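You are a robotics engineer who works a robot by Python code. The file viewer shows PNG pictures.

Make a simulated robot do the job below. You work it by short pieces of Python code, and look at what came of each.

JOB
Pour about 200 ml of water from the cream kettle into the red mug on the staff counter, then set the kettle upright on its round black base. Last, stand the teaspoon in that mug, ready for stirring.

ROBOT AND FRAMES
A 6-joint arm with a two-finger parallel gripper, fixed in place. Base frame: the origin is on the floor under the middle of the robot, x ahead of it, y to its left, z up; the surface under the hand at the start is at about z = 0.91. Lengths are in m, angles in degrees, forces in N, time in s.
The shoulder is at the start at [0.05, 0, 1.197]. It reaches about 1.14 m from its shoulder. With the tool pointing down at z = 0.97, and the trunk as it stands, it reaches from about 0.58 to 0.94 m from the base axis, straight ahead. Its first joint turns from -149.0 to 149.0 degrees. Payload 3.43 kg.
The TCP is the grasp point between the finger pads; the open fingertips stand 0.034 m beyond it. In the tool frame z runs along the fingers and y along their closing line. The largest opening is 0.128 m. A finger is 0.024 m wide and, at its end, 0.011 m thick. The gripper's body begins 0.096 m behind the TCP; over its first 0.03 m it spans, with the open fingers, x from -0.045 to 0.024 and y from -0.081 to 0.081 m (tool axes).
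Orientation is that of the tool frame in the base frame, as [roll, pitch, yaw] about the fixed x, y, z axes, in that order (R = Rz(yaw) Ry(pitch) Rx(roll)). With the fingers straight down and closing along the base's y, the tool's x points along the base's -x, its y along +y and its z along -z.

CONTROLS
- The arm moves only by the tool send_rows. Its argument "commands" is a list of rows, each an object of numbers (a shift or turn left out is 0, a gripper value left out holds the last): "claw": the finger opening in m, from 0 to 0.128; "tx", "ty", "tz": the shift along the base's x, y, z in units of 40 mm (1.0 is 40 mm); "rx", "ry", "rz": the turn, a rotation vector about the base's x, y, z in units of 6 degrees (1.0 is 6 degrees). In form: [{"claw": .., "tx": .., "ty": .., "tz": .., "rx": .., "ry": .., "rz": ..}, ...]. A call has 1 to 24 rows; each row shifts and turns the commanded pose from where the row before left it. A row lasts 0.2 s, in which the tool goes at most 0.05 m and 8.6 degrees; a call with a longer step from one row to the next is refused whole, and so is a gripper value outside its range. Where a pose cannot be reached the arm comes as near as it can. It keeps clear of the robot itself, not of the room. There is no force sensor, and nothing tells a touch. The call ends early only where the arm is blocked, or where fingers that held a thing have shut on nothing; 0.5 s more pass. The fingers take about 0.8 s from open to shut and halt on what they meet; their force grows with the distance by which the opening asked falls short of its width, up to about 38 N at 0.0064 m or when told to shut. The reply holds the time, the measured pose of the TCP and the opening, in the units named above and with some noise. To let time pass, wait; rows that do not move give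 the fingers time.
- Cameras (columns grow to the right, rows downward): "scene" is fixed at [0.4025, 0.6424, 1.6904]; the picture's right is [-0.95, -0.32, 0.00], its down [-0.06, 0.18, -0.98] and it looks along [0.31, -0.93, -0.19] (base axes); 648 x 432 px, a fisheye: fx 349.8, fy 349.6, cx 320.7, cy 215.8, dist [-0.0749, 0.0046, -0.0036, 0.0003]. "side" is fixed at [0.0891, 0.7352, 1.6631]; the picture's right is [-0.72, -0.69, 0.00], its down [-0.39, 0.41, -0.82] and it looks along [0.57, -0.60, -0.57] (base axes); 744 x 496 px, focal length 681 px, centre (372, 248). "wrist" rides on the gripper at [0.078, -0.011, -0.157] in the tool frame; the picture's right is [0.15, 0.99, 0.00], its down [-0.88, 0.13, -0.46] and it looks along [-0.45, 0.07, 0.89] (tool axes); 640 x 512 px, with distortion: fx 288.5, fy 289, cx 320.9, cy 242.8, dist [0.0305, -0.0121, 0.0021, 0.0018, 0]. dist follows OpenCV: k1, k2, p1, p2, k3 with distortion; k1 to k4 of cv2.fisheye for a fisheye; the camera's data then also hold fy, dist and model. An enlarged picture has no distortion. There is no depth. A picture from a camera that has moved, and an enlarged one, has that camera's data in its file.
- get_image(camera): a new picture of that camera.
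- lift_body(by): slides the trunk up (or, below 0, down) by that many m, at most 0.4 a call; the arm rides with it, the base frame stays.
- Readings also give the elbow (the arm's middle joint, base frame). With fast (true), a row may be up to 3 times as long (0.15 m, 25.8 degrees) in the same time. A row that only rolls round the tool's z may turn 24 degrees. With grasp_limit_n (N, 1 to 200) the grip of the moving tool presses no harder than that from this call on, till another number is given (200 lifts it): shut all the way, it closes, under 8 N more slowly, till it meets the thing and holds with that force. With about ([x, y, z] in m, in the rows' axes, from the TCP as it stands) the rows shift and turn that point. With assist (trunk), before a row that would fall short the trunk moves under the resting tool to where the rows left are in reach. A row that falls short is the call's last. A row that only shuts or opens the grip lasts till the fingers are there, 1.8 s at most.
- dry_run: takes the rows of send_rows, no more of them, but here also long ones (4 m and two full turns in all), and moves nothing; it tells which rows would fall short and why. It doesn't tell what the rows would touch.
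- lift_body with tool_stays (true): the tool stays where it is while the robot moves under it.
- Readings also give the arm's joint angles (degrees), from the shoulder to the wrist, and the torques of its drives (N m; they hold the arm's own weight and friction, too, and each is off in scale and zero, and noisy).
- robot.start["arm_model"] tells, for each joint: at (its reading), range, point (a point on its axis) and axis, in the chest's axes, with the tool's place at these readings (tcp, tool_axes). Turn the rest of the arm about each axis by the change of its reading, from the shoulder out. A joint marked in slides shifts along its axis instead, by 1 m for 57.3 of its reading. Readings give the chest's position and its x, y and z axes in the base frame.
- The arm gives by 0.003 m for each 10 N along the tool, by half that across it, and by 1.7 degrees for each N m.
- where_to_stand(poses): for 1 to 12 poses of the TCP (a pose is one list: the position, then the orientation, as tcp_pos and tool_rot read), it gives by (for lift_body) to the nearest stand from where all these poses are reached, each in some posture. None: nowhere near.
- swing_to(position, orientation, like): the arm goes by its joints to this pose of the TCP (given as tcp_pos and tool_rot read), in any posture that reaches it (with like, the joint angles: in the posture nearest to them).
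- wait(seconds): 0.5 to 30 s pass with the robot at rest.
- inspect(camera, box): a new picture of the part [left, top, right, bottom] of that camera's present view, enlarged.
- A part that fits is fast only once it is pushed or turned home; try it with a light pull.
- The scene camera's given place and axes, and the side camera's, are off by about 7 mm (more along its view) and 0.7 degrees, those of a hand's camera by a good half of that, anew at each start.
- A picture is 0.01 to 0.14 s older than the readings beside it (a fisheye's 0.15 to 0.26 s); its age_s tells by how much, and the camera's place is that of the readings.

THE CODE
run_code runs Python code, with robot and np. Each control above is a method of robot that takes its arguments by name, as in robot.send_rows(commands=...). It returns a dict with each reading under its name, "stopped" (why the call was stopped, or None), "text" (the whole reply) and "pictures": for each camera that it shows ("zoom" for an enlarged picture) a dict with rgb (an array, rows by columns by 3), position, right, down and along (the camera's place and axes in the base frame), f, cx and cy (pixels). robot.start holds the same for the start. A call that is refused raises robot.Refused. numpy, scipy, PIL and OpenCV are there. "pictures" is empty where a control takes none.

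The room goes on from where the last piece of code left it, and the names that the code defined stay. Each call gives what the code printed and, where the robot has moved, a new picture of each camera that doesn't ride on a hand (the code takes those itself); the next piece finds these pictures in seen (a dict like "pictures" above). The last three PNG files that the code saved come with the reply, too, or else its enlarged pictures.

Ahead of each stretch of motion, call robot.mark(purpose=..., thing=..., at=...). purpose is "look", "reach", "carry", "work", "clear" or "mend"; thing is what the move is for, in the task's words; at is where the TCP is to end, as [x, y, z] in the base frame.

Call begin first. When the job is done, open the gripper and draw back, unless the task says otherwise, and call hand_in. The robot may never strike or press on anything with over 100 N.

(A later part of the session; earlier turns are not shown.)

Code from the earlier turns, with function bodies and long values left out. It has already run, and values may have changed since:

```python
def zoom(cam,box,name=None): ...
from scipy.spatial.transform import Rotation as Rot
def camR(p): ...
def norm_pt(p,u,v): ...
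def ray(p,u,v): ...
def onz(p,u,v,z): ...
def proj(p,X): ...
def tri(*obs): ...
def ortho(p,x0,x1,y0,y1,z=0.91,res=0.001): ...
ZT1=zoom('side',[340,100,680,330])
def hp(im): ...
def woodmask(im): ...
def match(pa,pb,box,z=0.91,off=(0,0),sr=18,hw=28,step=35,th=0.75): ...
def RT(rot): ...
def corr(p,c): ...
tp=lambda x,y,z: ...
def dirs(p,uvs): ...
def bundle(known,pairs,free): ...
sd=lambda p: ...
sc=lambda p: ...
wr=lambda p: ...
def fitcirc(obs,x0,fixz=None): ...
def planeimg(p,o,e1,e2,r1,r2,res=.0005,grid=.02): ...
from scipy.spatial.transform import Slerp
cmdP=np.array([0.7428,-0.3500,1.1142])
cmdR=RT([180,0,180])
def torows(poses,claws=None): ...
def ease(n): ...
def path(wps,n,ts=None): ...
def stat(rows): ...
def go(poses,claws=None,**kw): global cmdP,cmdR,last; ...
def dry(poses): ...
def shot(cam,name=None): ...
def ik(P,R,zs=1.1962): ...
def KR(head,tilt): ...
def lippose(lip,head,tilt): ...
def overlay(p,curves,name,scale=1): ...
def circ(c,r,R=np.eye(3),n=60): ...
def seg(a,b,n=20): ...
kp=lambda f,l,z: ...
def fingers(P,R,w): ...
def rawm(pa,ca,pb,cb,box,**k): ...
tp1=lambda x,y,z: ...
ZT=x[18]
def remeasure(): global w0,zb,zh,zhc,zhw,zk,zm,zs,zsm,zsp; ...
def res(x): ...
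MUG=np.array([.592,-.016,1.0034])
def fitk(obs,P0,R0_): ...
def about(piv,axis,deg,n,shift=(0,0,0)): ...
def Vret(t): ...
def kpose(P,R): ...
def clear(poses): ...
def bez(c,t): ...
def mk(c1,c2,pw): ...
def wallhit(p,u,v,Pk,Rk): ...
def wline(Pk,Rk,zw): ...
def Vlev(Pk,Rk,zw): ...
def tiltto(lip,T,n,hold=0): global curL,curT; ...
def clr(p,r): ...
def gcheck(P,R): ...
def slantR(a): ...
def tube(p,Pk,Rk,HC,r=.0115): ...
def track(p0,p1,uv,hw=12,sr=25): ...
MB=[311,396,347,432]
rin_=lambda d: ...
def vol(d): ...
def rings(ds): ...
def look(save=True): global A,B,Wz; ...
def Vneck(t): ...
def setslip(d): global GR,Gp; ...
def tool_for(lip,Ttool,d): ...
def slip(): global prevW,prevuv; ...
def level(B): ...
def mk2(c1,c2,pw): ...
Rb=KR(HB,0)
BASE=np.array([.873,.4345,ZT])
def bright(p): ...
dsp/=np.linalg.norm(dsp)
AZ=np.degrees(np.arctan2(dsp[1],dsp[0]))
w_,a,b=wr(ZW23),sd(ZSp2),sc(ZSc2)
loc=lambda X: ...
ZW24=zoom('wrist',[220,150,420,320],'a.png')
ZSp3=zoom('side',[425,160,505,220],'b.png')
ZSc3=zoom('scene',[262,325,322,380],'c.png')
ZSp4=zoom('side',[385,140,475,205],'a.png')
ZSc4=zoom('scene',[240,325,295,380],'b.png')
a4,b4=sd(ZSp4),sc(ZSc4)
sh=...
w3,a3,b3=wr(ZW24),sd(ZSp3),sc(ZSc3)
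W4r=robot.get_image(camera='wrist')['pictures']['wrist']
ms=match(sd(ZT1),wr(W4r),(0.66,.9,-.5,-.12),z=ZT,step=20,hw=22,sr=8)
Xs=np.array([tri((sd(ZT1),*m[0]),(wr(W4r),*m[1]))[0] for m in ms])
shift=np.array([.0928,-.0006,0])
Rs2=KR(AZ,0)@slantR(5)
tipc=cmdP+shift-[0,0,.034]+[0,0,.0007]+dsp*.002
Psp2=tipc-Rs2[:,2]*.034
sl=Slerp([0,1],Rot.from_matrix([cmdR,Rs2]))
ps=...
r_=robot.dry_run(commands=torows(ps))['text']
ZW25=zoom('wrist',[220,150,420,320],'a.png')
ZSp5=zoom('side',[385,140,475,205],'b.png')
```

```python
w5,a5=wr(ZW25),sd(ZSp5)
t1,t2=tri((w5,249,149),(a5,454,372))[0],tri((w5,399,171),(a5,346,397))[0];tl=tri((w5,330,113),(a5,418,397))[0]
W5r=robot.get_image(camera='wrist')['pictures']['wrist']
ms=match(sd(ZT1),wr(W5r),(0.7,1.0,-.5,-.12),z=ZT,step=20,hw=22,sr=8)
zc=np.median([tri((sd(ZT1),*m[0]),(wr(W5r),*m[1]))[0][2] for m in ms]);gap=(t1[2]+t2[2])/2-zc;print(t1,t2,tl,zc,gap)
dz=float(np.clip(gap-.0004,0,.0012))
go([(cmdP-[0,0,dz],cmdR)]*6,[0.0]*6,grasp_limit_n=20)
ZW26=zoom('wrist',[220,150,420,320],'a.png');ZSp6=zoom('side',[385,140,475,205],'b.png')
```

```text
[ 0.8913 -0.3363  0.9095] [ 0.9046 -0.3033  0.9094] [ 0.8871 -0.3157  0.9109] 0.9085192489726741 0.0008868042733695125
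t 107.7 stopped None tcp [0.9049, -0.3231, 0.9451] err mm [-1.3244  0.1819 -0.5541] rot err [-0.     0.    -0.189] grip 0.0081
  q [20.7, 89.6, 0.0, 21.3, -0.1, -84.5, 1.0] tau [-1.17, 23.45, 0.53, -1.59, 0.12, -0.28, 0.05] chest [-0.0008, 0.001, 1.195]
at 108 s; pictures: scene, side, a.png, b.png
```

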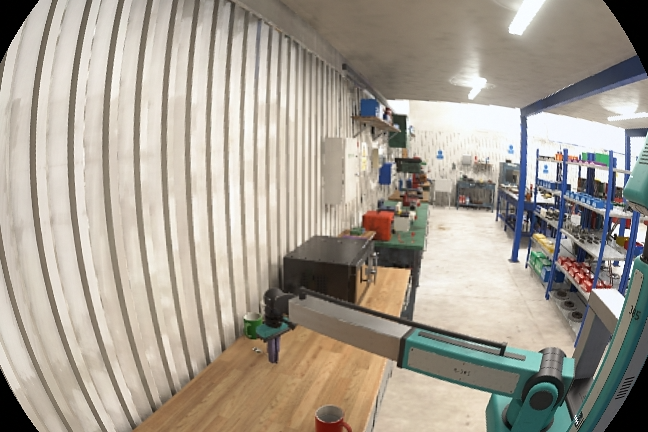

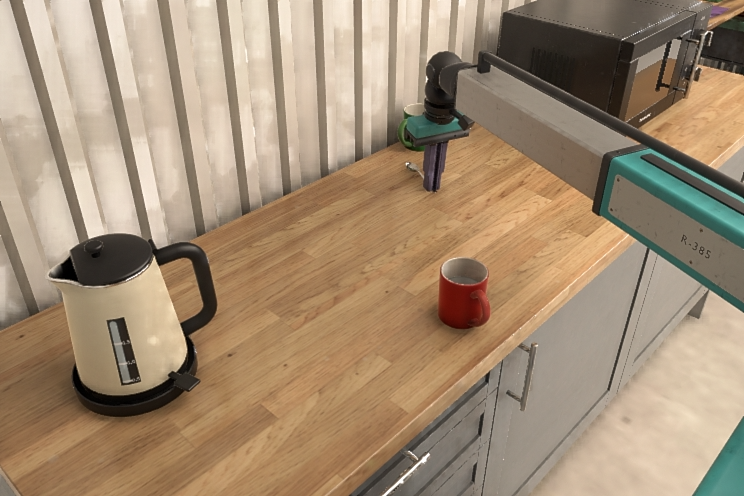

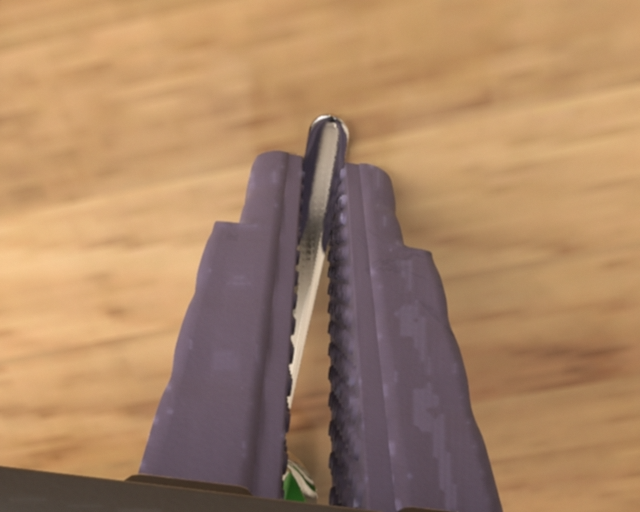

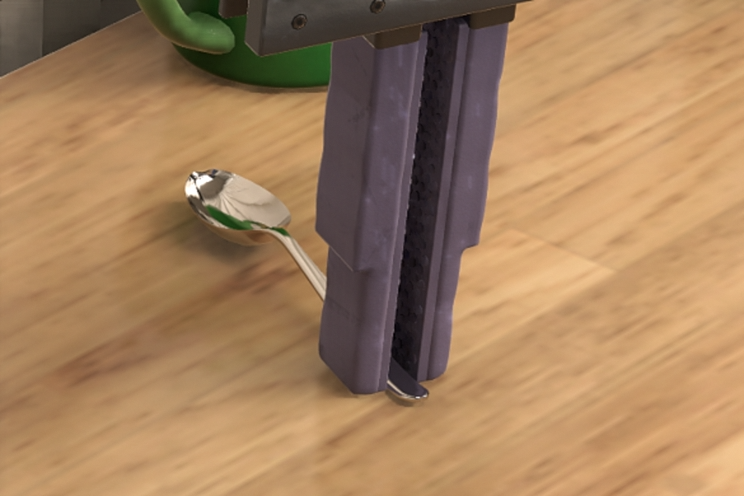

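```python
tail_t=np.array([.012+.0113,0,.034-.0022]);tip_t=tail_t+cmdR.T@(dsp*.1405+[0,0,.0085]);print(tail_t,tip_t)
AZ2=-102.;d2=KR(AZ2,0)[:,0];Rm=KR(AZ2,0)@slantR(-68.5)
tipTop=MUG+d2*.008+[0,0,.025];Ptop=tipTop-Rm@tip_t
tipEnd=np.array([*(MUG+d2*.010)[:2],ZT+.011]);Pend=tipEnd-Rm@tip_t
sl=Slerp([0,1],Rot.from_matrix([cmdR,Rm]))
ps=[(bez([cmdP,cmdP+[-.025,.01,.13],Ptop+[.10,-.09,.02],Ptop],t),sl(min(t**1.25,1)).as_matrix()) for t in ease(24)]
tips=np.array([P+R@tip_t for P,R in ps]);print(np.c_[tips[:,2]-ZT,np.linalg.norm(tips[:,:2]-MUG[:2],axis=1)].T)
print(stat(torows(ps)),ik(Ptop,Rm),ik(Pend,Rm),max(ik(*p)[2] for p in ps),min(ik(*p)[4] for p in ps))
print('finger low corner over rim',(Pend+Rm@[-.012,0,.034])-MUG,'box',(Pend+Rm@[-.045,0,-.096])-MUG)
r_=robot.dry_run(commands=torows(ps))['text'];print(r_)
```

```text
[0.0233 0.     0.0318] [-0.1174  0.      0.0356]
[[0.0137 0.018  0.0247 0.0334 0.0437 0.0551 0.0669 0.0787 0.0899 0.1001 0.1089 0.1161 0.1216 0.1254 0.1277 0.1286 0.1285 0.1275 0.126  0.1243 0.1227
  0.1213 0.1204 0.1201]
 [0.5518 0.5507 0.5483 0.5439 0.5367 0.5258 0.5102 0.4893 0.4629 0.431  0.3941 0.3533 0.3096 0.2647 0.2201 0.1774 0.1379 0.1028 0.0728 0.0483 0.0295
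  0.0166 0.0098 0.008 ]]
(np.float64(0.03845480392495368), np.float64(7.372085843446412)) [  25.7   94.6    1.8   69.  -104.4   89.3] [  25.9   83.3    1.9   66.6 -100.3   78.5] 21.4 -115.3
finger low corner over rim [0.0056 0.0266 0.0145] box [-0.022  -0.1036  0.0315]
would fall short: row 9, 10, 11, 12, 13, 14, 15, 16, 17, 18, 19, 20, 21, 22, 23 (row 9: the arm would meet the robot's body; short by 0.019 m and 3.0 degrees; another posture of the arm reaches the last pose; with assist the robot looks for a place from which the rows are in reach)
at 108 s; pictures: scene, side
```

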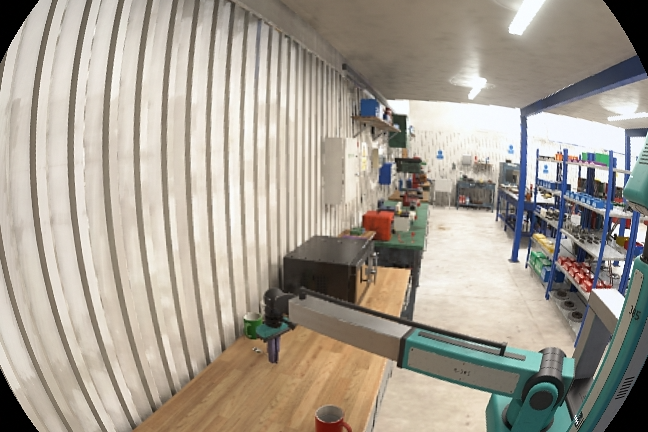

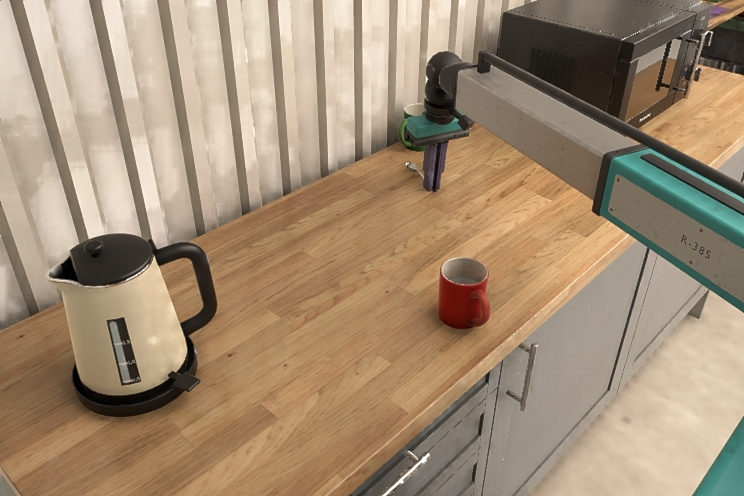

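```python
AZ2=-104.;d2=KR(AZ2,0)[:,0];Rm=KR(AZ2,0)@slantR(-68.5)
tipTop=MUG+d2*.008+[0,0,.025];Ptop=tipTop-Rm@tip_t
tipEnd=np.array([*(MUG+d2*.010)[:2],ZT+.011]);Pend=tipEnd-Rm@tip_t
sm=lambda u:.5-.5*np.cos(np.pi*np.clip(u,0,1))
ps=[]
for u in np.arange(1,25)/24:
    ps.append((bez([cmdP,cmdP+[-.025,.01,.12],Ptop+[.10,-.09,.0],Ptop],sm(u)),KR(AZ+(AZ2-AZ)*sm((u-.06)/.78),0)@slantR(5-73.5*sm((u-.2)/.8))))
tips=np.array([P+R@tip_t for P,R in ps]);print(np.c_[tips[:,2]-ZT,np.linalg.norm(tips[:,:2]-MUG[:2],axis=1)].T)
print(stat(torows(ps)),np.array([ik(*p)[3:] for p in ps]).T,ik(Ptop,Rm))
r_=robot.dry_run(commands=torows(ps))['text'];print(r_)
print(robot.dry_run(commands=torows(ps[1::2]+[(Pend,Rm)]))['text'])
```

```text
[[0.0137 0.0183 0.0257 0.0358 0.0482 0.061  0.0733 0.0846 0.0947 0.1032 0.1101 0.1153 0.119  0.1214 0.1226 0.1231 0.123  0.1225 0.122  0.1214 0.1209
  0.1205 0.1202 0.1201]
 [0.5518 0.5507 0.549  0.5459 0.5404 0.5311 0.5168 0.4965 0.4698 0.4366 0.3975 0.3537 0.307  0.2594 0.213  0.1695 0.1303 0.0964 0.0682 0.0456 0.0285
  0.0166 0.01   0.008 ]]
(np.float64(0.03834743642686615), np.float64(8.756513558595234)) [[  -0.1   -0.1   -0.2   -0.4   -0.7   -1.    -0.8   -0.     1.8    4.8    9.1   14.6   21.1   28.1   35.1   41.7   47.8   53.2   57.8   61.8   64.9
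    67.2   68.5   69. ]
 [ -84.7  -85.   -85.5  -86.2  -87.1  -88.8  -91.5  -95.1  -99.2 -103.4 -107.1 -110.  -111.8 -112.3 -111.6 -110.1 -108.1 -106.  -104.4 -103.5 -103.2
  -102.9 -102.8 -102.8]
 [   0.9    1.     2.3    4.8    8.4   13.1   18.6   24.8   31.7   39.    46.9   55.    63.2   70.8   77.5   83.    87.    89.5   90.7   91.    90.7
    90.4   90.2   90.1]] [  25.9   94.7    1.3   69.  -102.8   90.1]
every row is in reach
every row is in reach
at 108 s; pictures: scene, side
```

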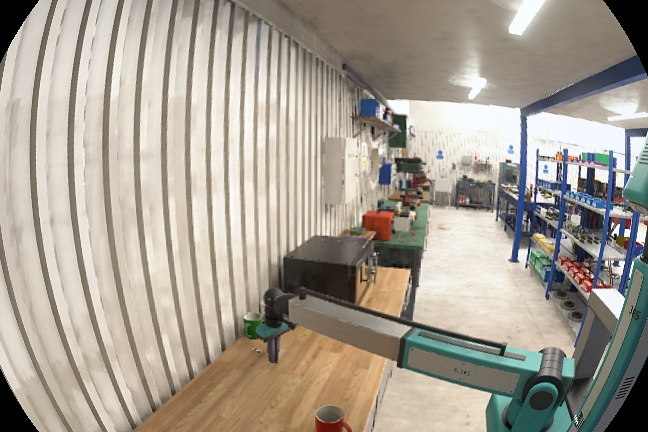

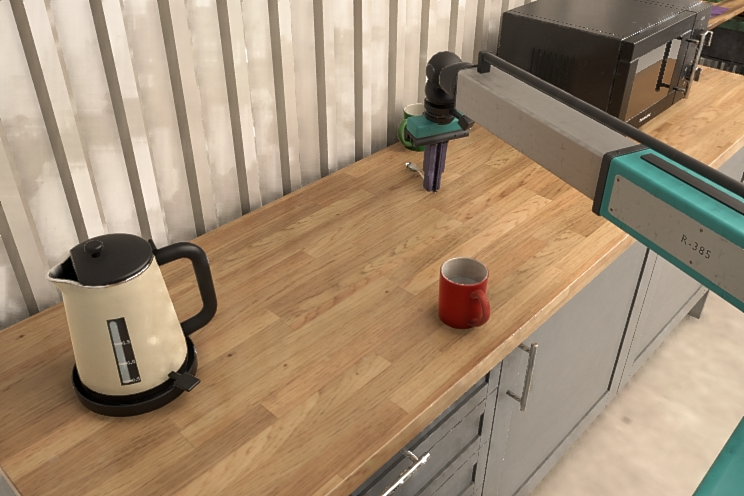

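```python
ps=[]
for u in np.arange(1,25)/24:
    ps.append((bez([cmdP,cmdP+[-.025,.01,.12],Ptop+[.10,-.09,.0],Ptop],sm(u)),KR(AZ+(AZ2-AZ)*sm((u-.02)/.79),0)@slantR(5-73.5*sm((u-.21)/.79))))
st=stat(torows(ps));r_=robot.dry_run(commands=torows(ps))['text'];print(st,r_)
assert st[1]<8.55 and 'every row' in r_
robot.mark(purpose='carry',thing='teaspoon',at=[float(v) for v in Pend])
go(ps)
ZSp7=zoom('side',[400,160,560,335],'a.png');ZSc7=zoom('scene',[295,350,377,432],'b.png');W7=shot('wrist','c.png')
```

```text
(np.float64(0.03834743642686615), np.float64(8.489779296846285)) every row is in reach
t 113.0 stopped None tcp [0.5921, -0.0148, 1.1484] err mm [-0.3663 -0.6701 -2.2761] rot err [ 0.388  -0.0971 -0.1   ] grip 0.0081
  q [25.9, 94.4, 0.0, 1.3, 69.2, -102.7, 89.8] tau [-0.82, 15.3, 0.26, 0.98, 0.85, -0.19, 0.02] chest [-0.0007, 0.0009, 1.195]
at 113 s; pictures: scene, side, a.png, b.png, c.png
```

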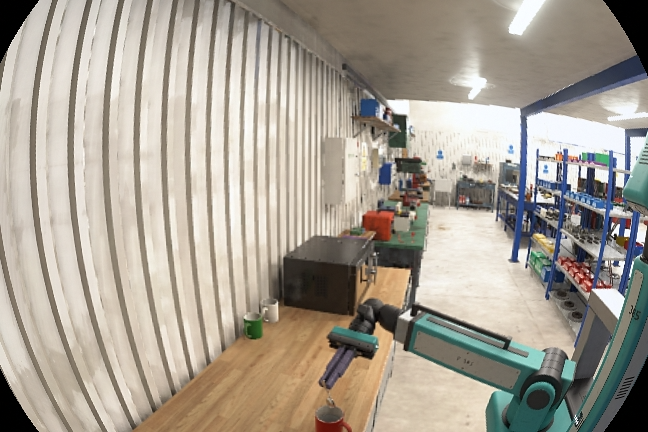

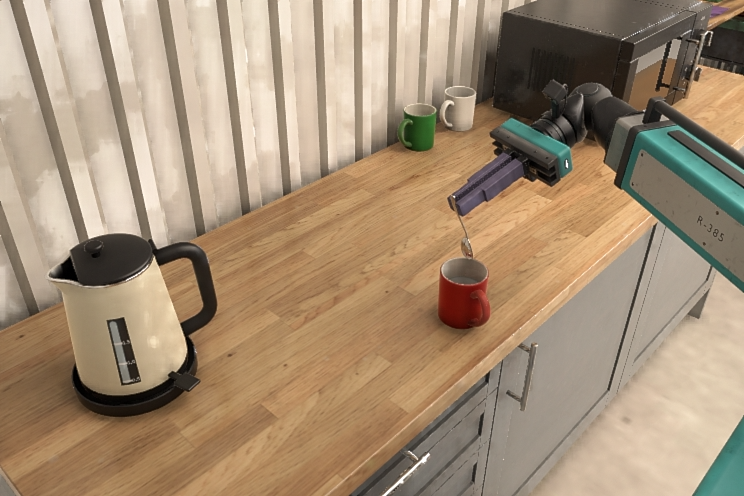

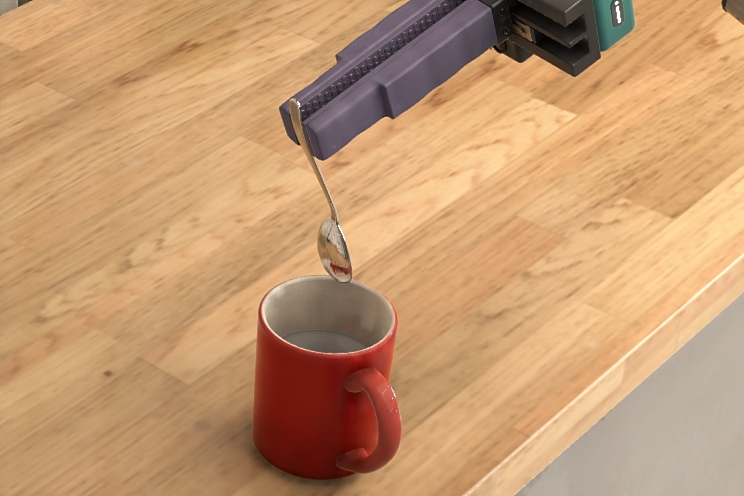

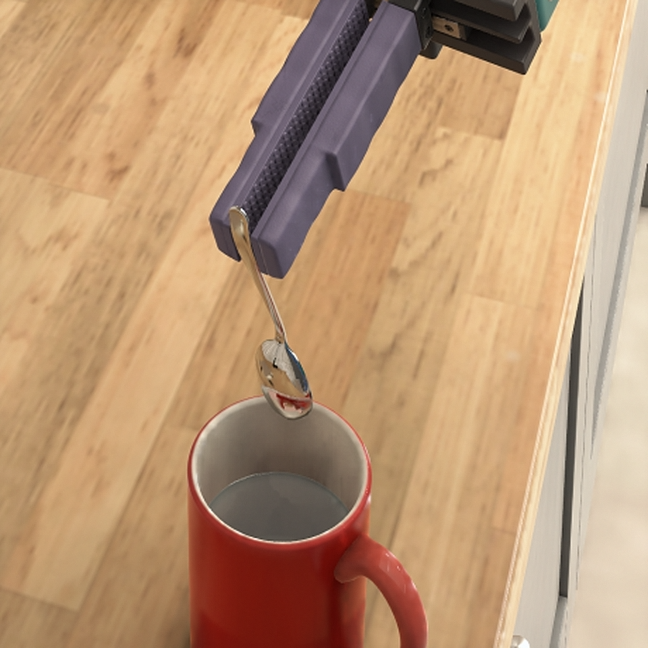

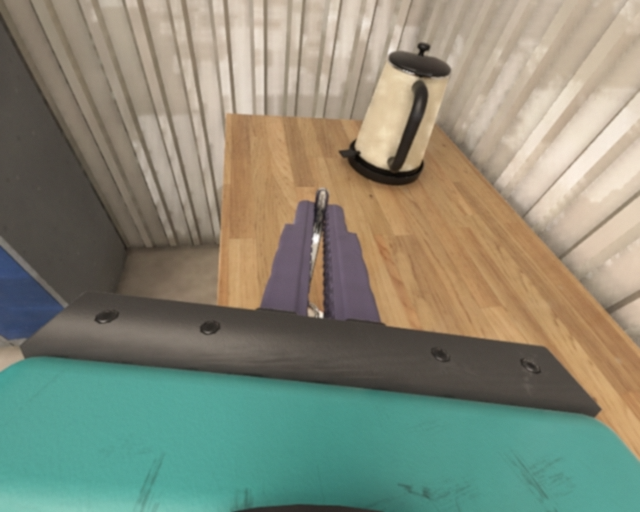

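```python
a7,b7=sd(ZSp7),sc(ZSc7)
tipm=tri((a7,346,282),(b7,297,418));tailm=tri((a7,294,100),(b7,237,208),(W7,322,189))
print(tipm[0]-MUG,tipm[1],cmdP+cmdR@tip_t-MUG);print(tailm[0]-MUG,tailm[1],cmdP+cmdR@tail_t-MUG,np.linalg.norm(tipm[0]-tailm[0]))
print(tri((a7,334,220),(b7,281,341))[0]-MUG)
overlay(a7,[circ(MUG,.04),seg(cmdP+cmdR@tip_t,cmdP+cmdR@tail_t)],'a.png',1.4);
```

```text
[-0.006  -0.0058  0.0231] [np.float64(0.0004732657152720607), np.float64(0.00047326571527189537)] [-0.0019 -0.0078  0.025 ]
[0.0078 0.0386 0.1556] [np.float64(0.00036830913428016017), np.float64(0.0008121264148028788), np.float64(0.0011632880479791059)] [0.0097 0.0389 0.1573] 0.14043144032033852
[-0.001   0.0046  0.0685]
at 113 s; pictures: a.png
```

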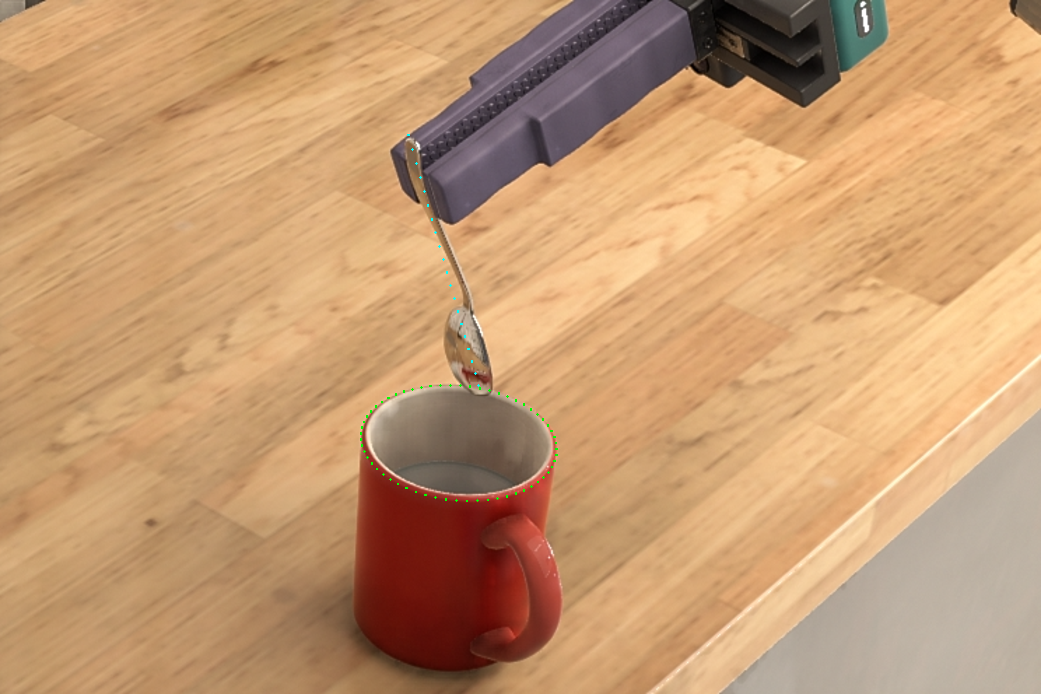

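```python
Pe=Pend+[.003,.002,-.0005]
robot.mark(purpose='carry',thing='teaspoon',at=[float(v) for v in Pe])
go(path([(Pe,Rm)],11))
ZSp8=zoom('side',[410,205,540,335],'a.png')
Pout=cmdP+d2*.09+[.02,0,.11]
robot.mark(purpose='clear',thing='teaspoon',at=[float(v) for v in Pout])
go([(cmdP,cmdR)],[.036],grasp_limit_n=200)
ZSp9=zoom('side',[410,205,540,335],'b.png');ZW29=zoom('wrist',[220,150,420,320],'c.png')
```

```text
t 115.5 stopped None tcp [0.5936, -0.0161, 1.0404] err mm [-1.3824 -2.0295 -0.6464] rot err [ 0.291  -0.0728 -0.1   ] grip 0.0081
  q [25.8, 82.9, 0.0, 1.6, 67.2, -98.3, 79.0] tau [-1.28, 16.55, 0.22, -4.21, 0.92, -0.48, 0.03] chest [-0.0006, 0.0009, 1.195]
t 116.3 stopped None tcp [0.5935, -0.0161, 1.0402] err mm [-1.4824 -2.0295 -0.8464] rot err [ 0.291  -0.0728 -0.1   ] grip 0.0363
  q [25.8, 82.9, 0.0, 1.6, 67.2, -98.3, 79.0] tau [-0.69, 15.51, -0.43, -3.43, 0.87, -0.42, -0.01] chest [-0.0006, 0.0009, 1.195]
at 116 s; pictures: scene, side, a.png, b.png, c.png
```

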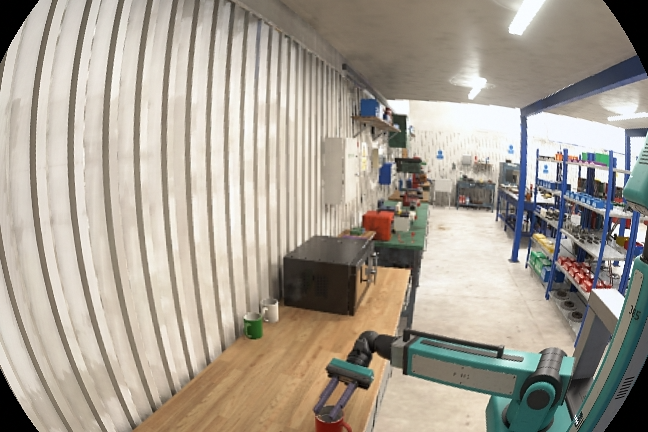

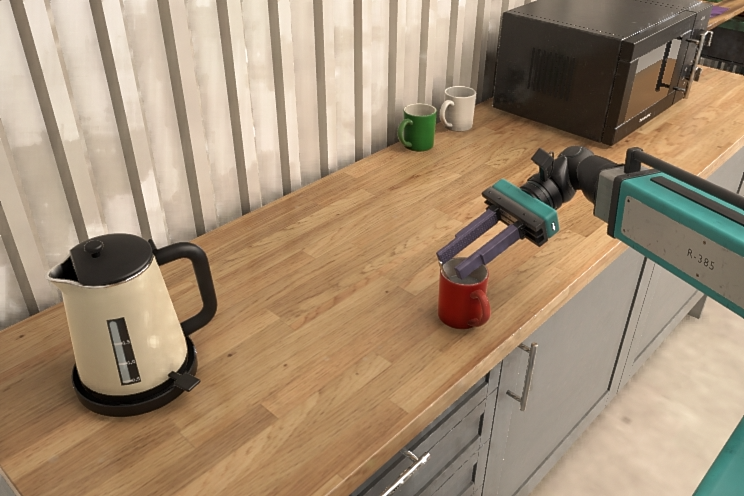

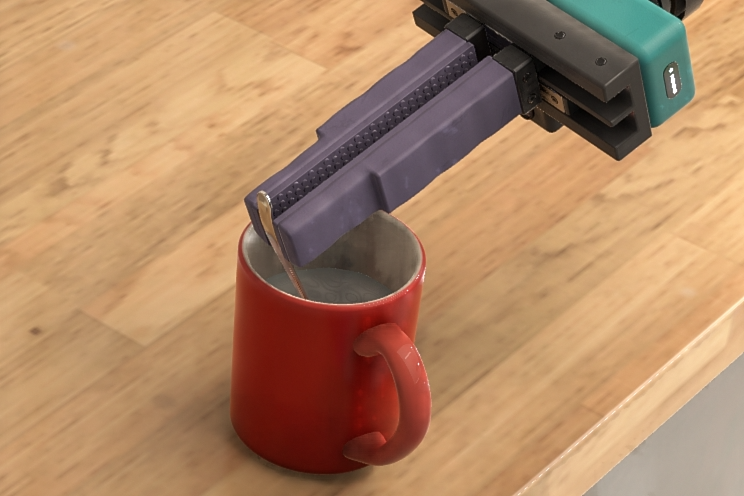

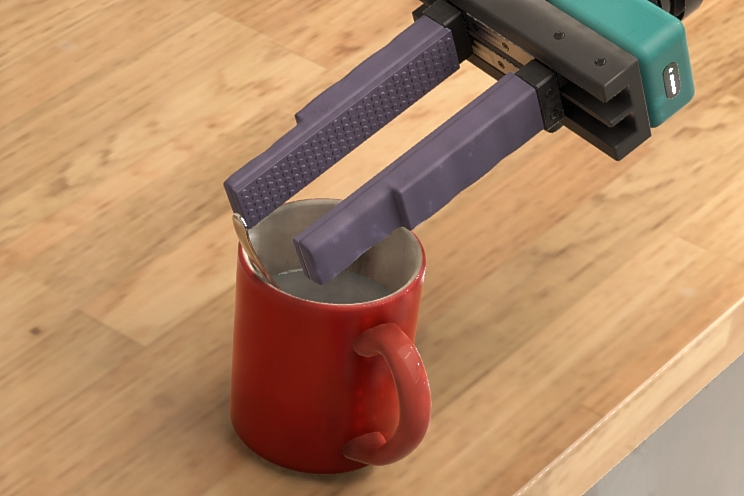

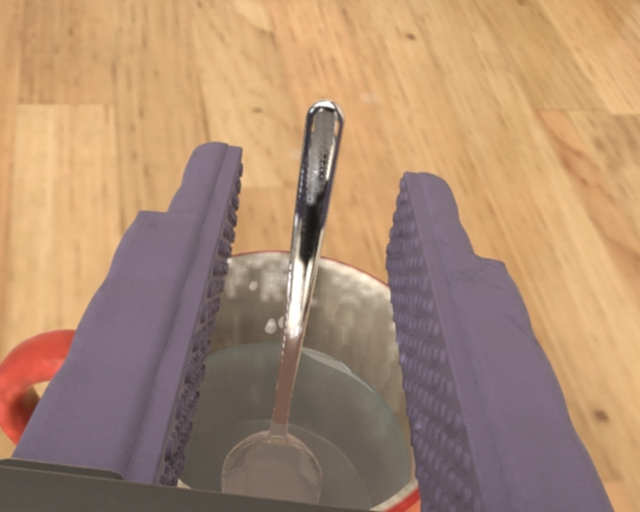

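```python
ZW30=wr(zoom('wrist',[255,215,385,319]))
Pout=cmdP+d2*.11+[.02,0,.10]
ps=path([(Pout,Rm)],9);r_=robot.dry_run(commands=torows(ps))['text'];print(r_,ik(Pout,Rm));assert 'every row' in r_
robot.mark(purpose='clear',thing='teaspoon',at=[float(v) for v in Pout])
go(ps,[None]*2+[.128]*7)
F1=sd(zoom('side',[400,230,540,345],'a.png'));F2=sd(zoom('side',[30,220,240,425],'b.png'));B=sc(zoom('scene',MB));print(level(B))
overlay(ZW30,[circ(MUG,.04),circ([*MUG[:2],.968],.0358),circ([*MUG[:2],ZT+.007],.03)],'c.png',1.4);
```

```text
every row is in reach [  35.4   93.4    4.2   68.2 -111.1   85.2]
t 118.5 stopped None tcp [0.5873, -0.1206, 1.139] err mm [-1.071   0.203  -2.0464] rot err [-0.1059 -0.0114 -0.193 ] grip 0.1283
  q [35.4, 93.3, 0.0, 4.1, 68.0, -110.9, 85.1] tau [-1.31, 16.88, -0.15, -0.39, 0.84, -0.37, -0.08] chest [-0.0006, 0.0008, 1.195]
(310.5, np.float64(206.08638405097278))
at 119 s; pictures: scene, side, a.png, b.png, c.png
```

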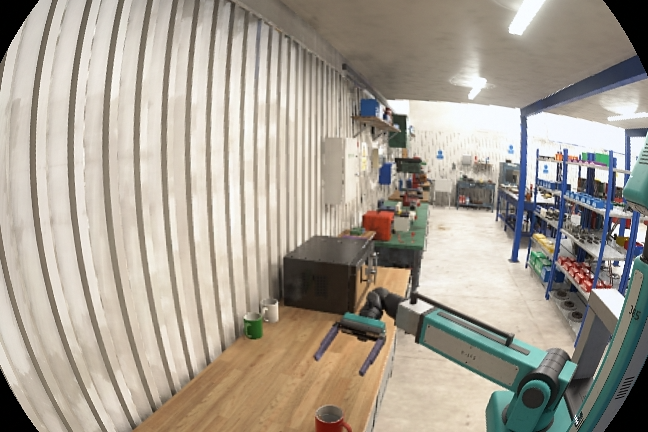

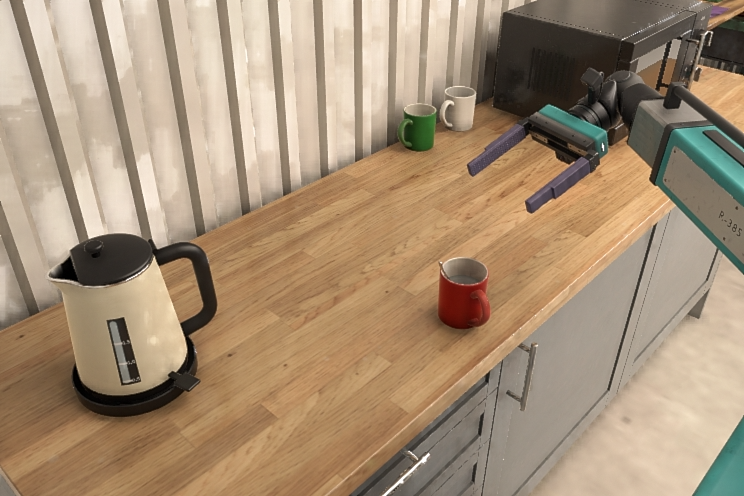

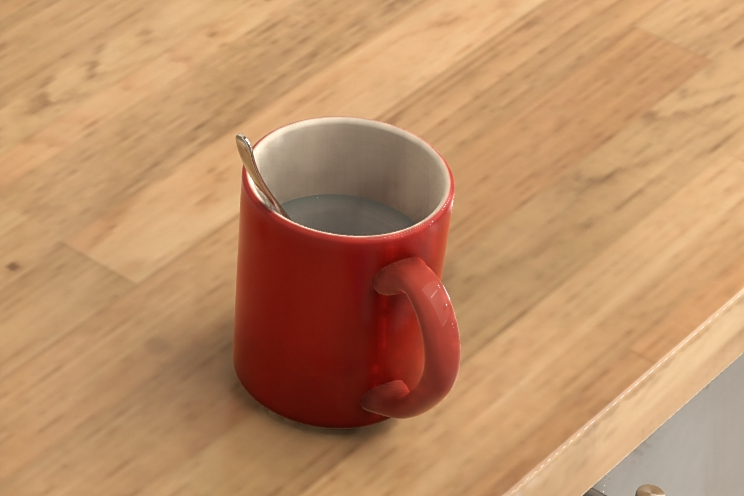

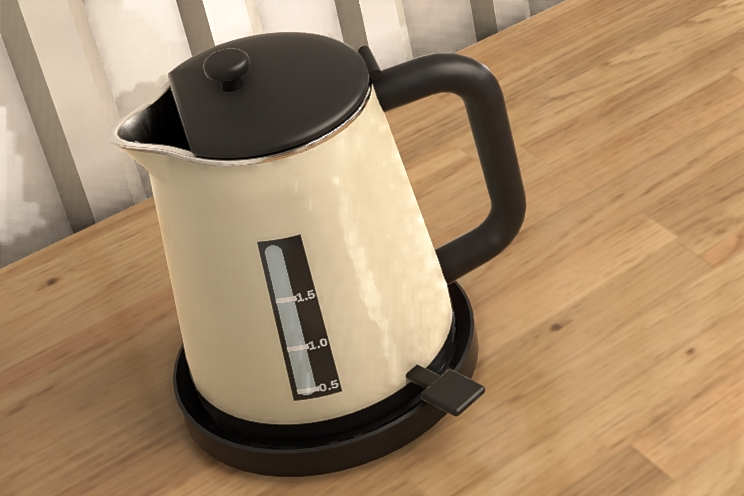

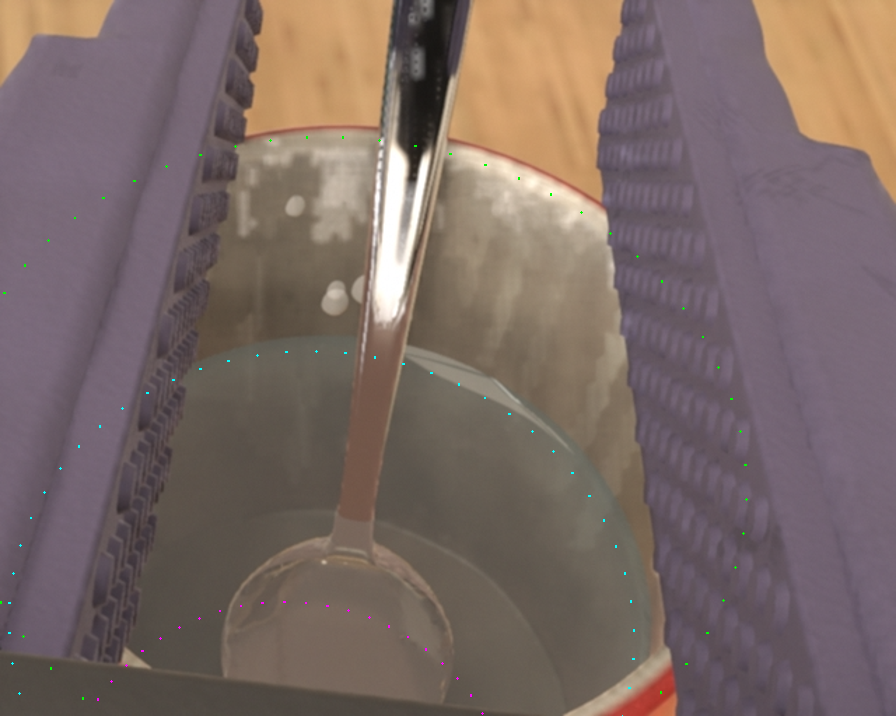

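```python
fF={'knob':(226,61),'spout':(112,138),'sw1':(485,388),'sw2':(458,412),'lidL':(191,157),'lidR':(167,73),'h1':(362,48),'h2':(376,77),'g1':(257,241),'g2':(300,234),'m15':(286,300),'m10':(297,348)}
Pk,Rk=fitk([(F2,k,v) for k,v in fF.items()],BASE+[0,0,.012],Rb)
print(Pk-[0.8756,0.433,0.9648])
print(fitcirc([(F1,242,172),(F1,335,117),(F1,455,190),(F1,360,242),(F1,285,225),(F1,415,137)],[.59,-.016,1,.04],MUG[2]))
```

```text
rms 2.3277903615952398 pos [0.872  0.4325 0.9251] head,tilt,roll [71.571   0.799  -0.2128]
[-0.0036 -0.0005 -0.0397]
(array([ 0.5918, -0.0161,  1.    ,  0.0398]), np.float64(0.0004340216207246242))
at 119 s; pictures: none, as the robot has not moved
```

Request:
hand_in()

```text
Handed in.
```

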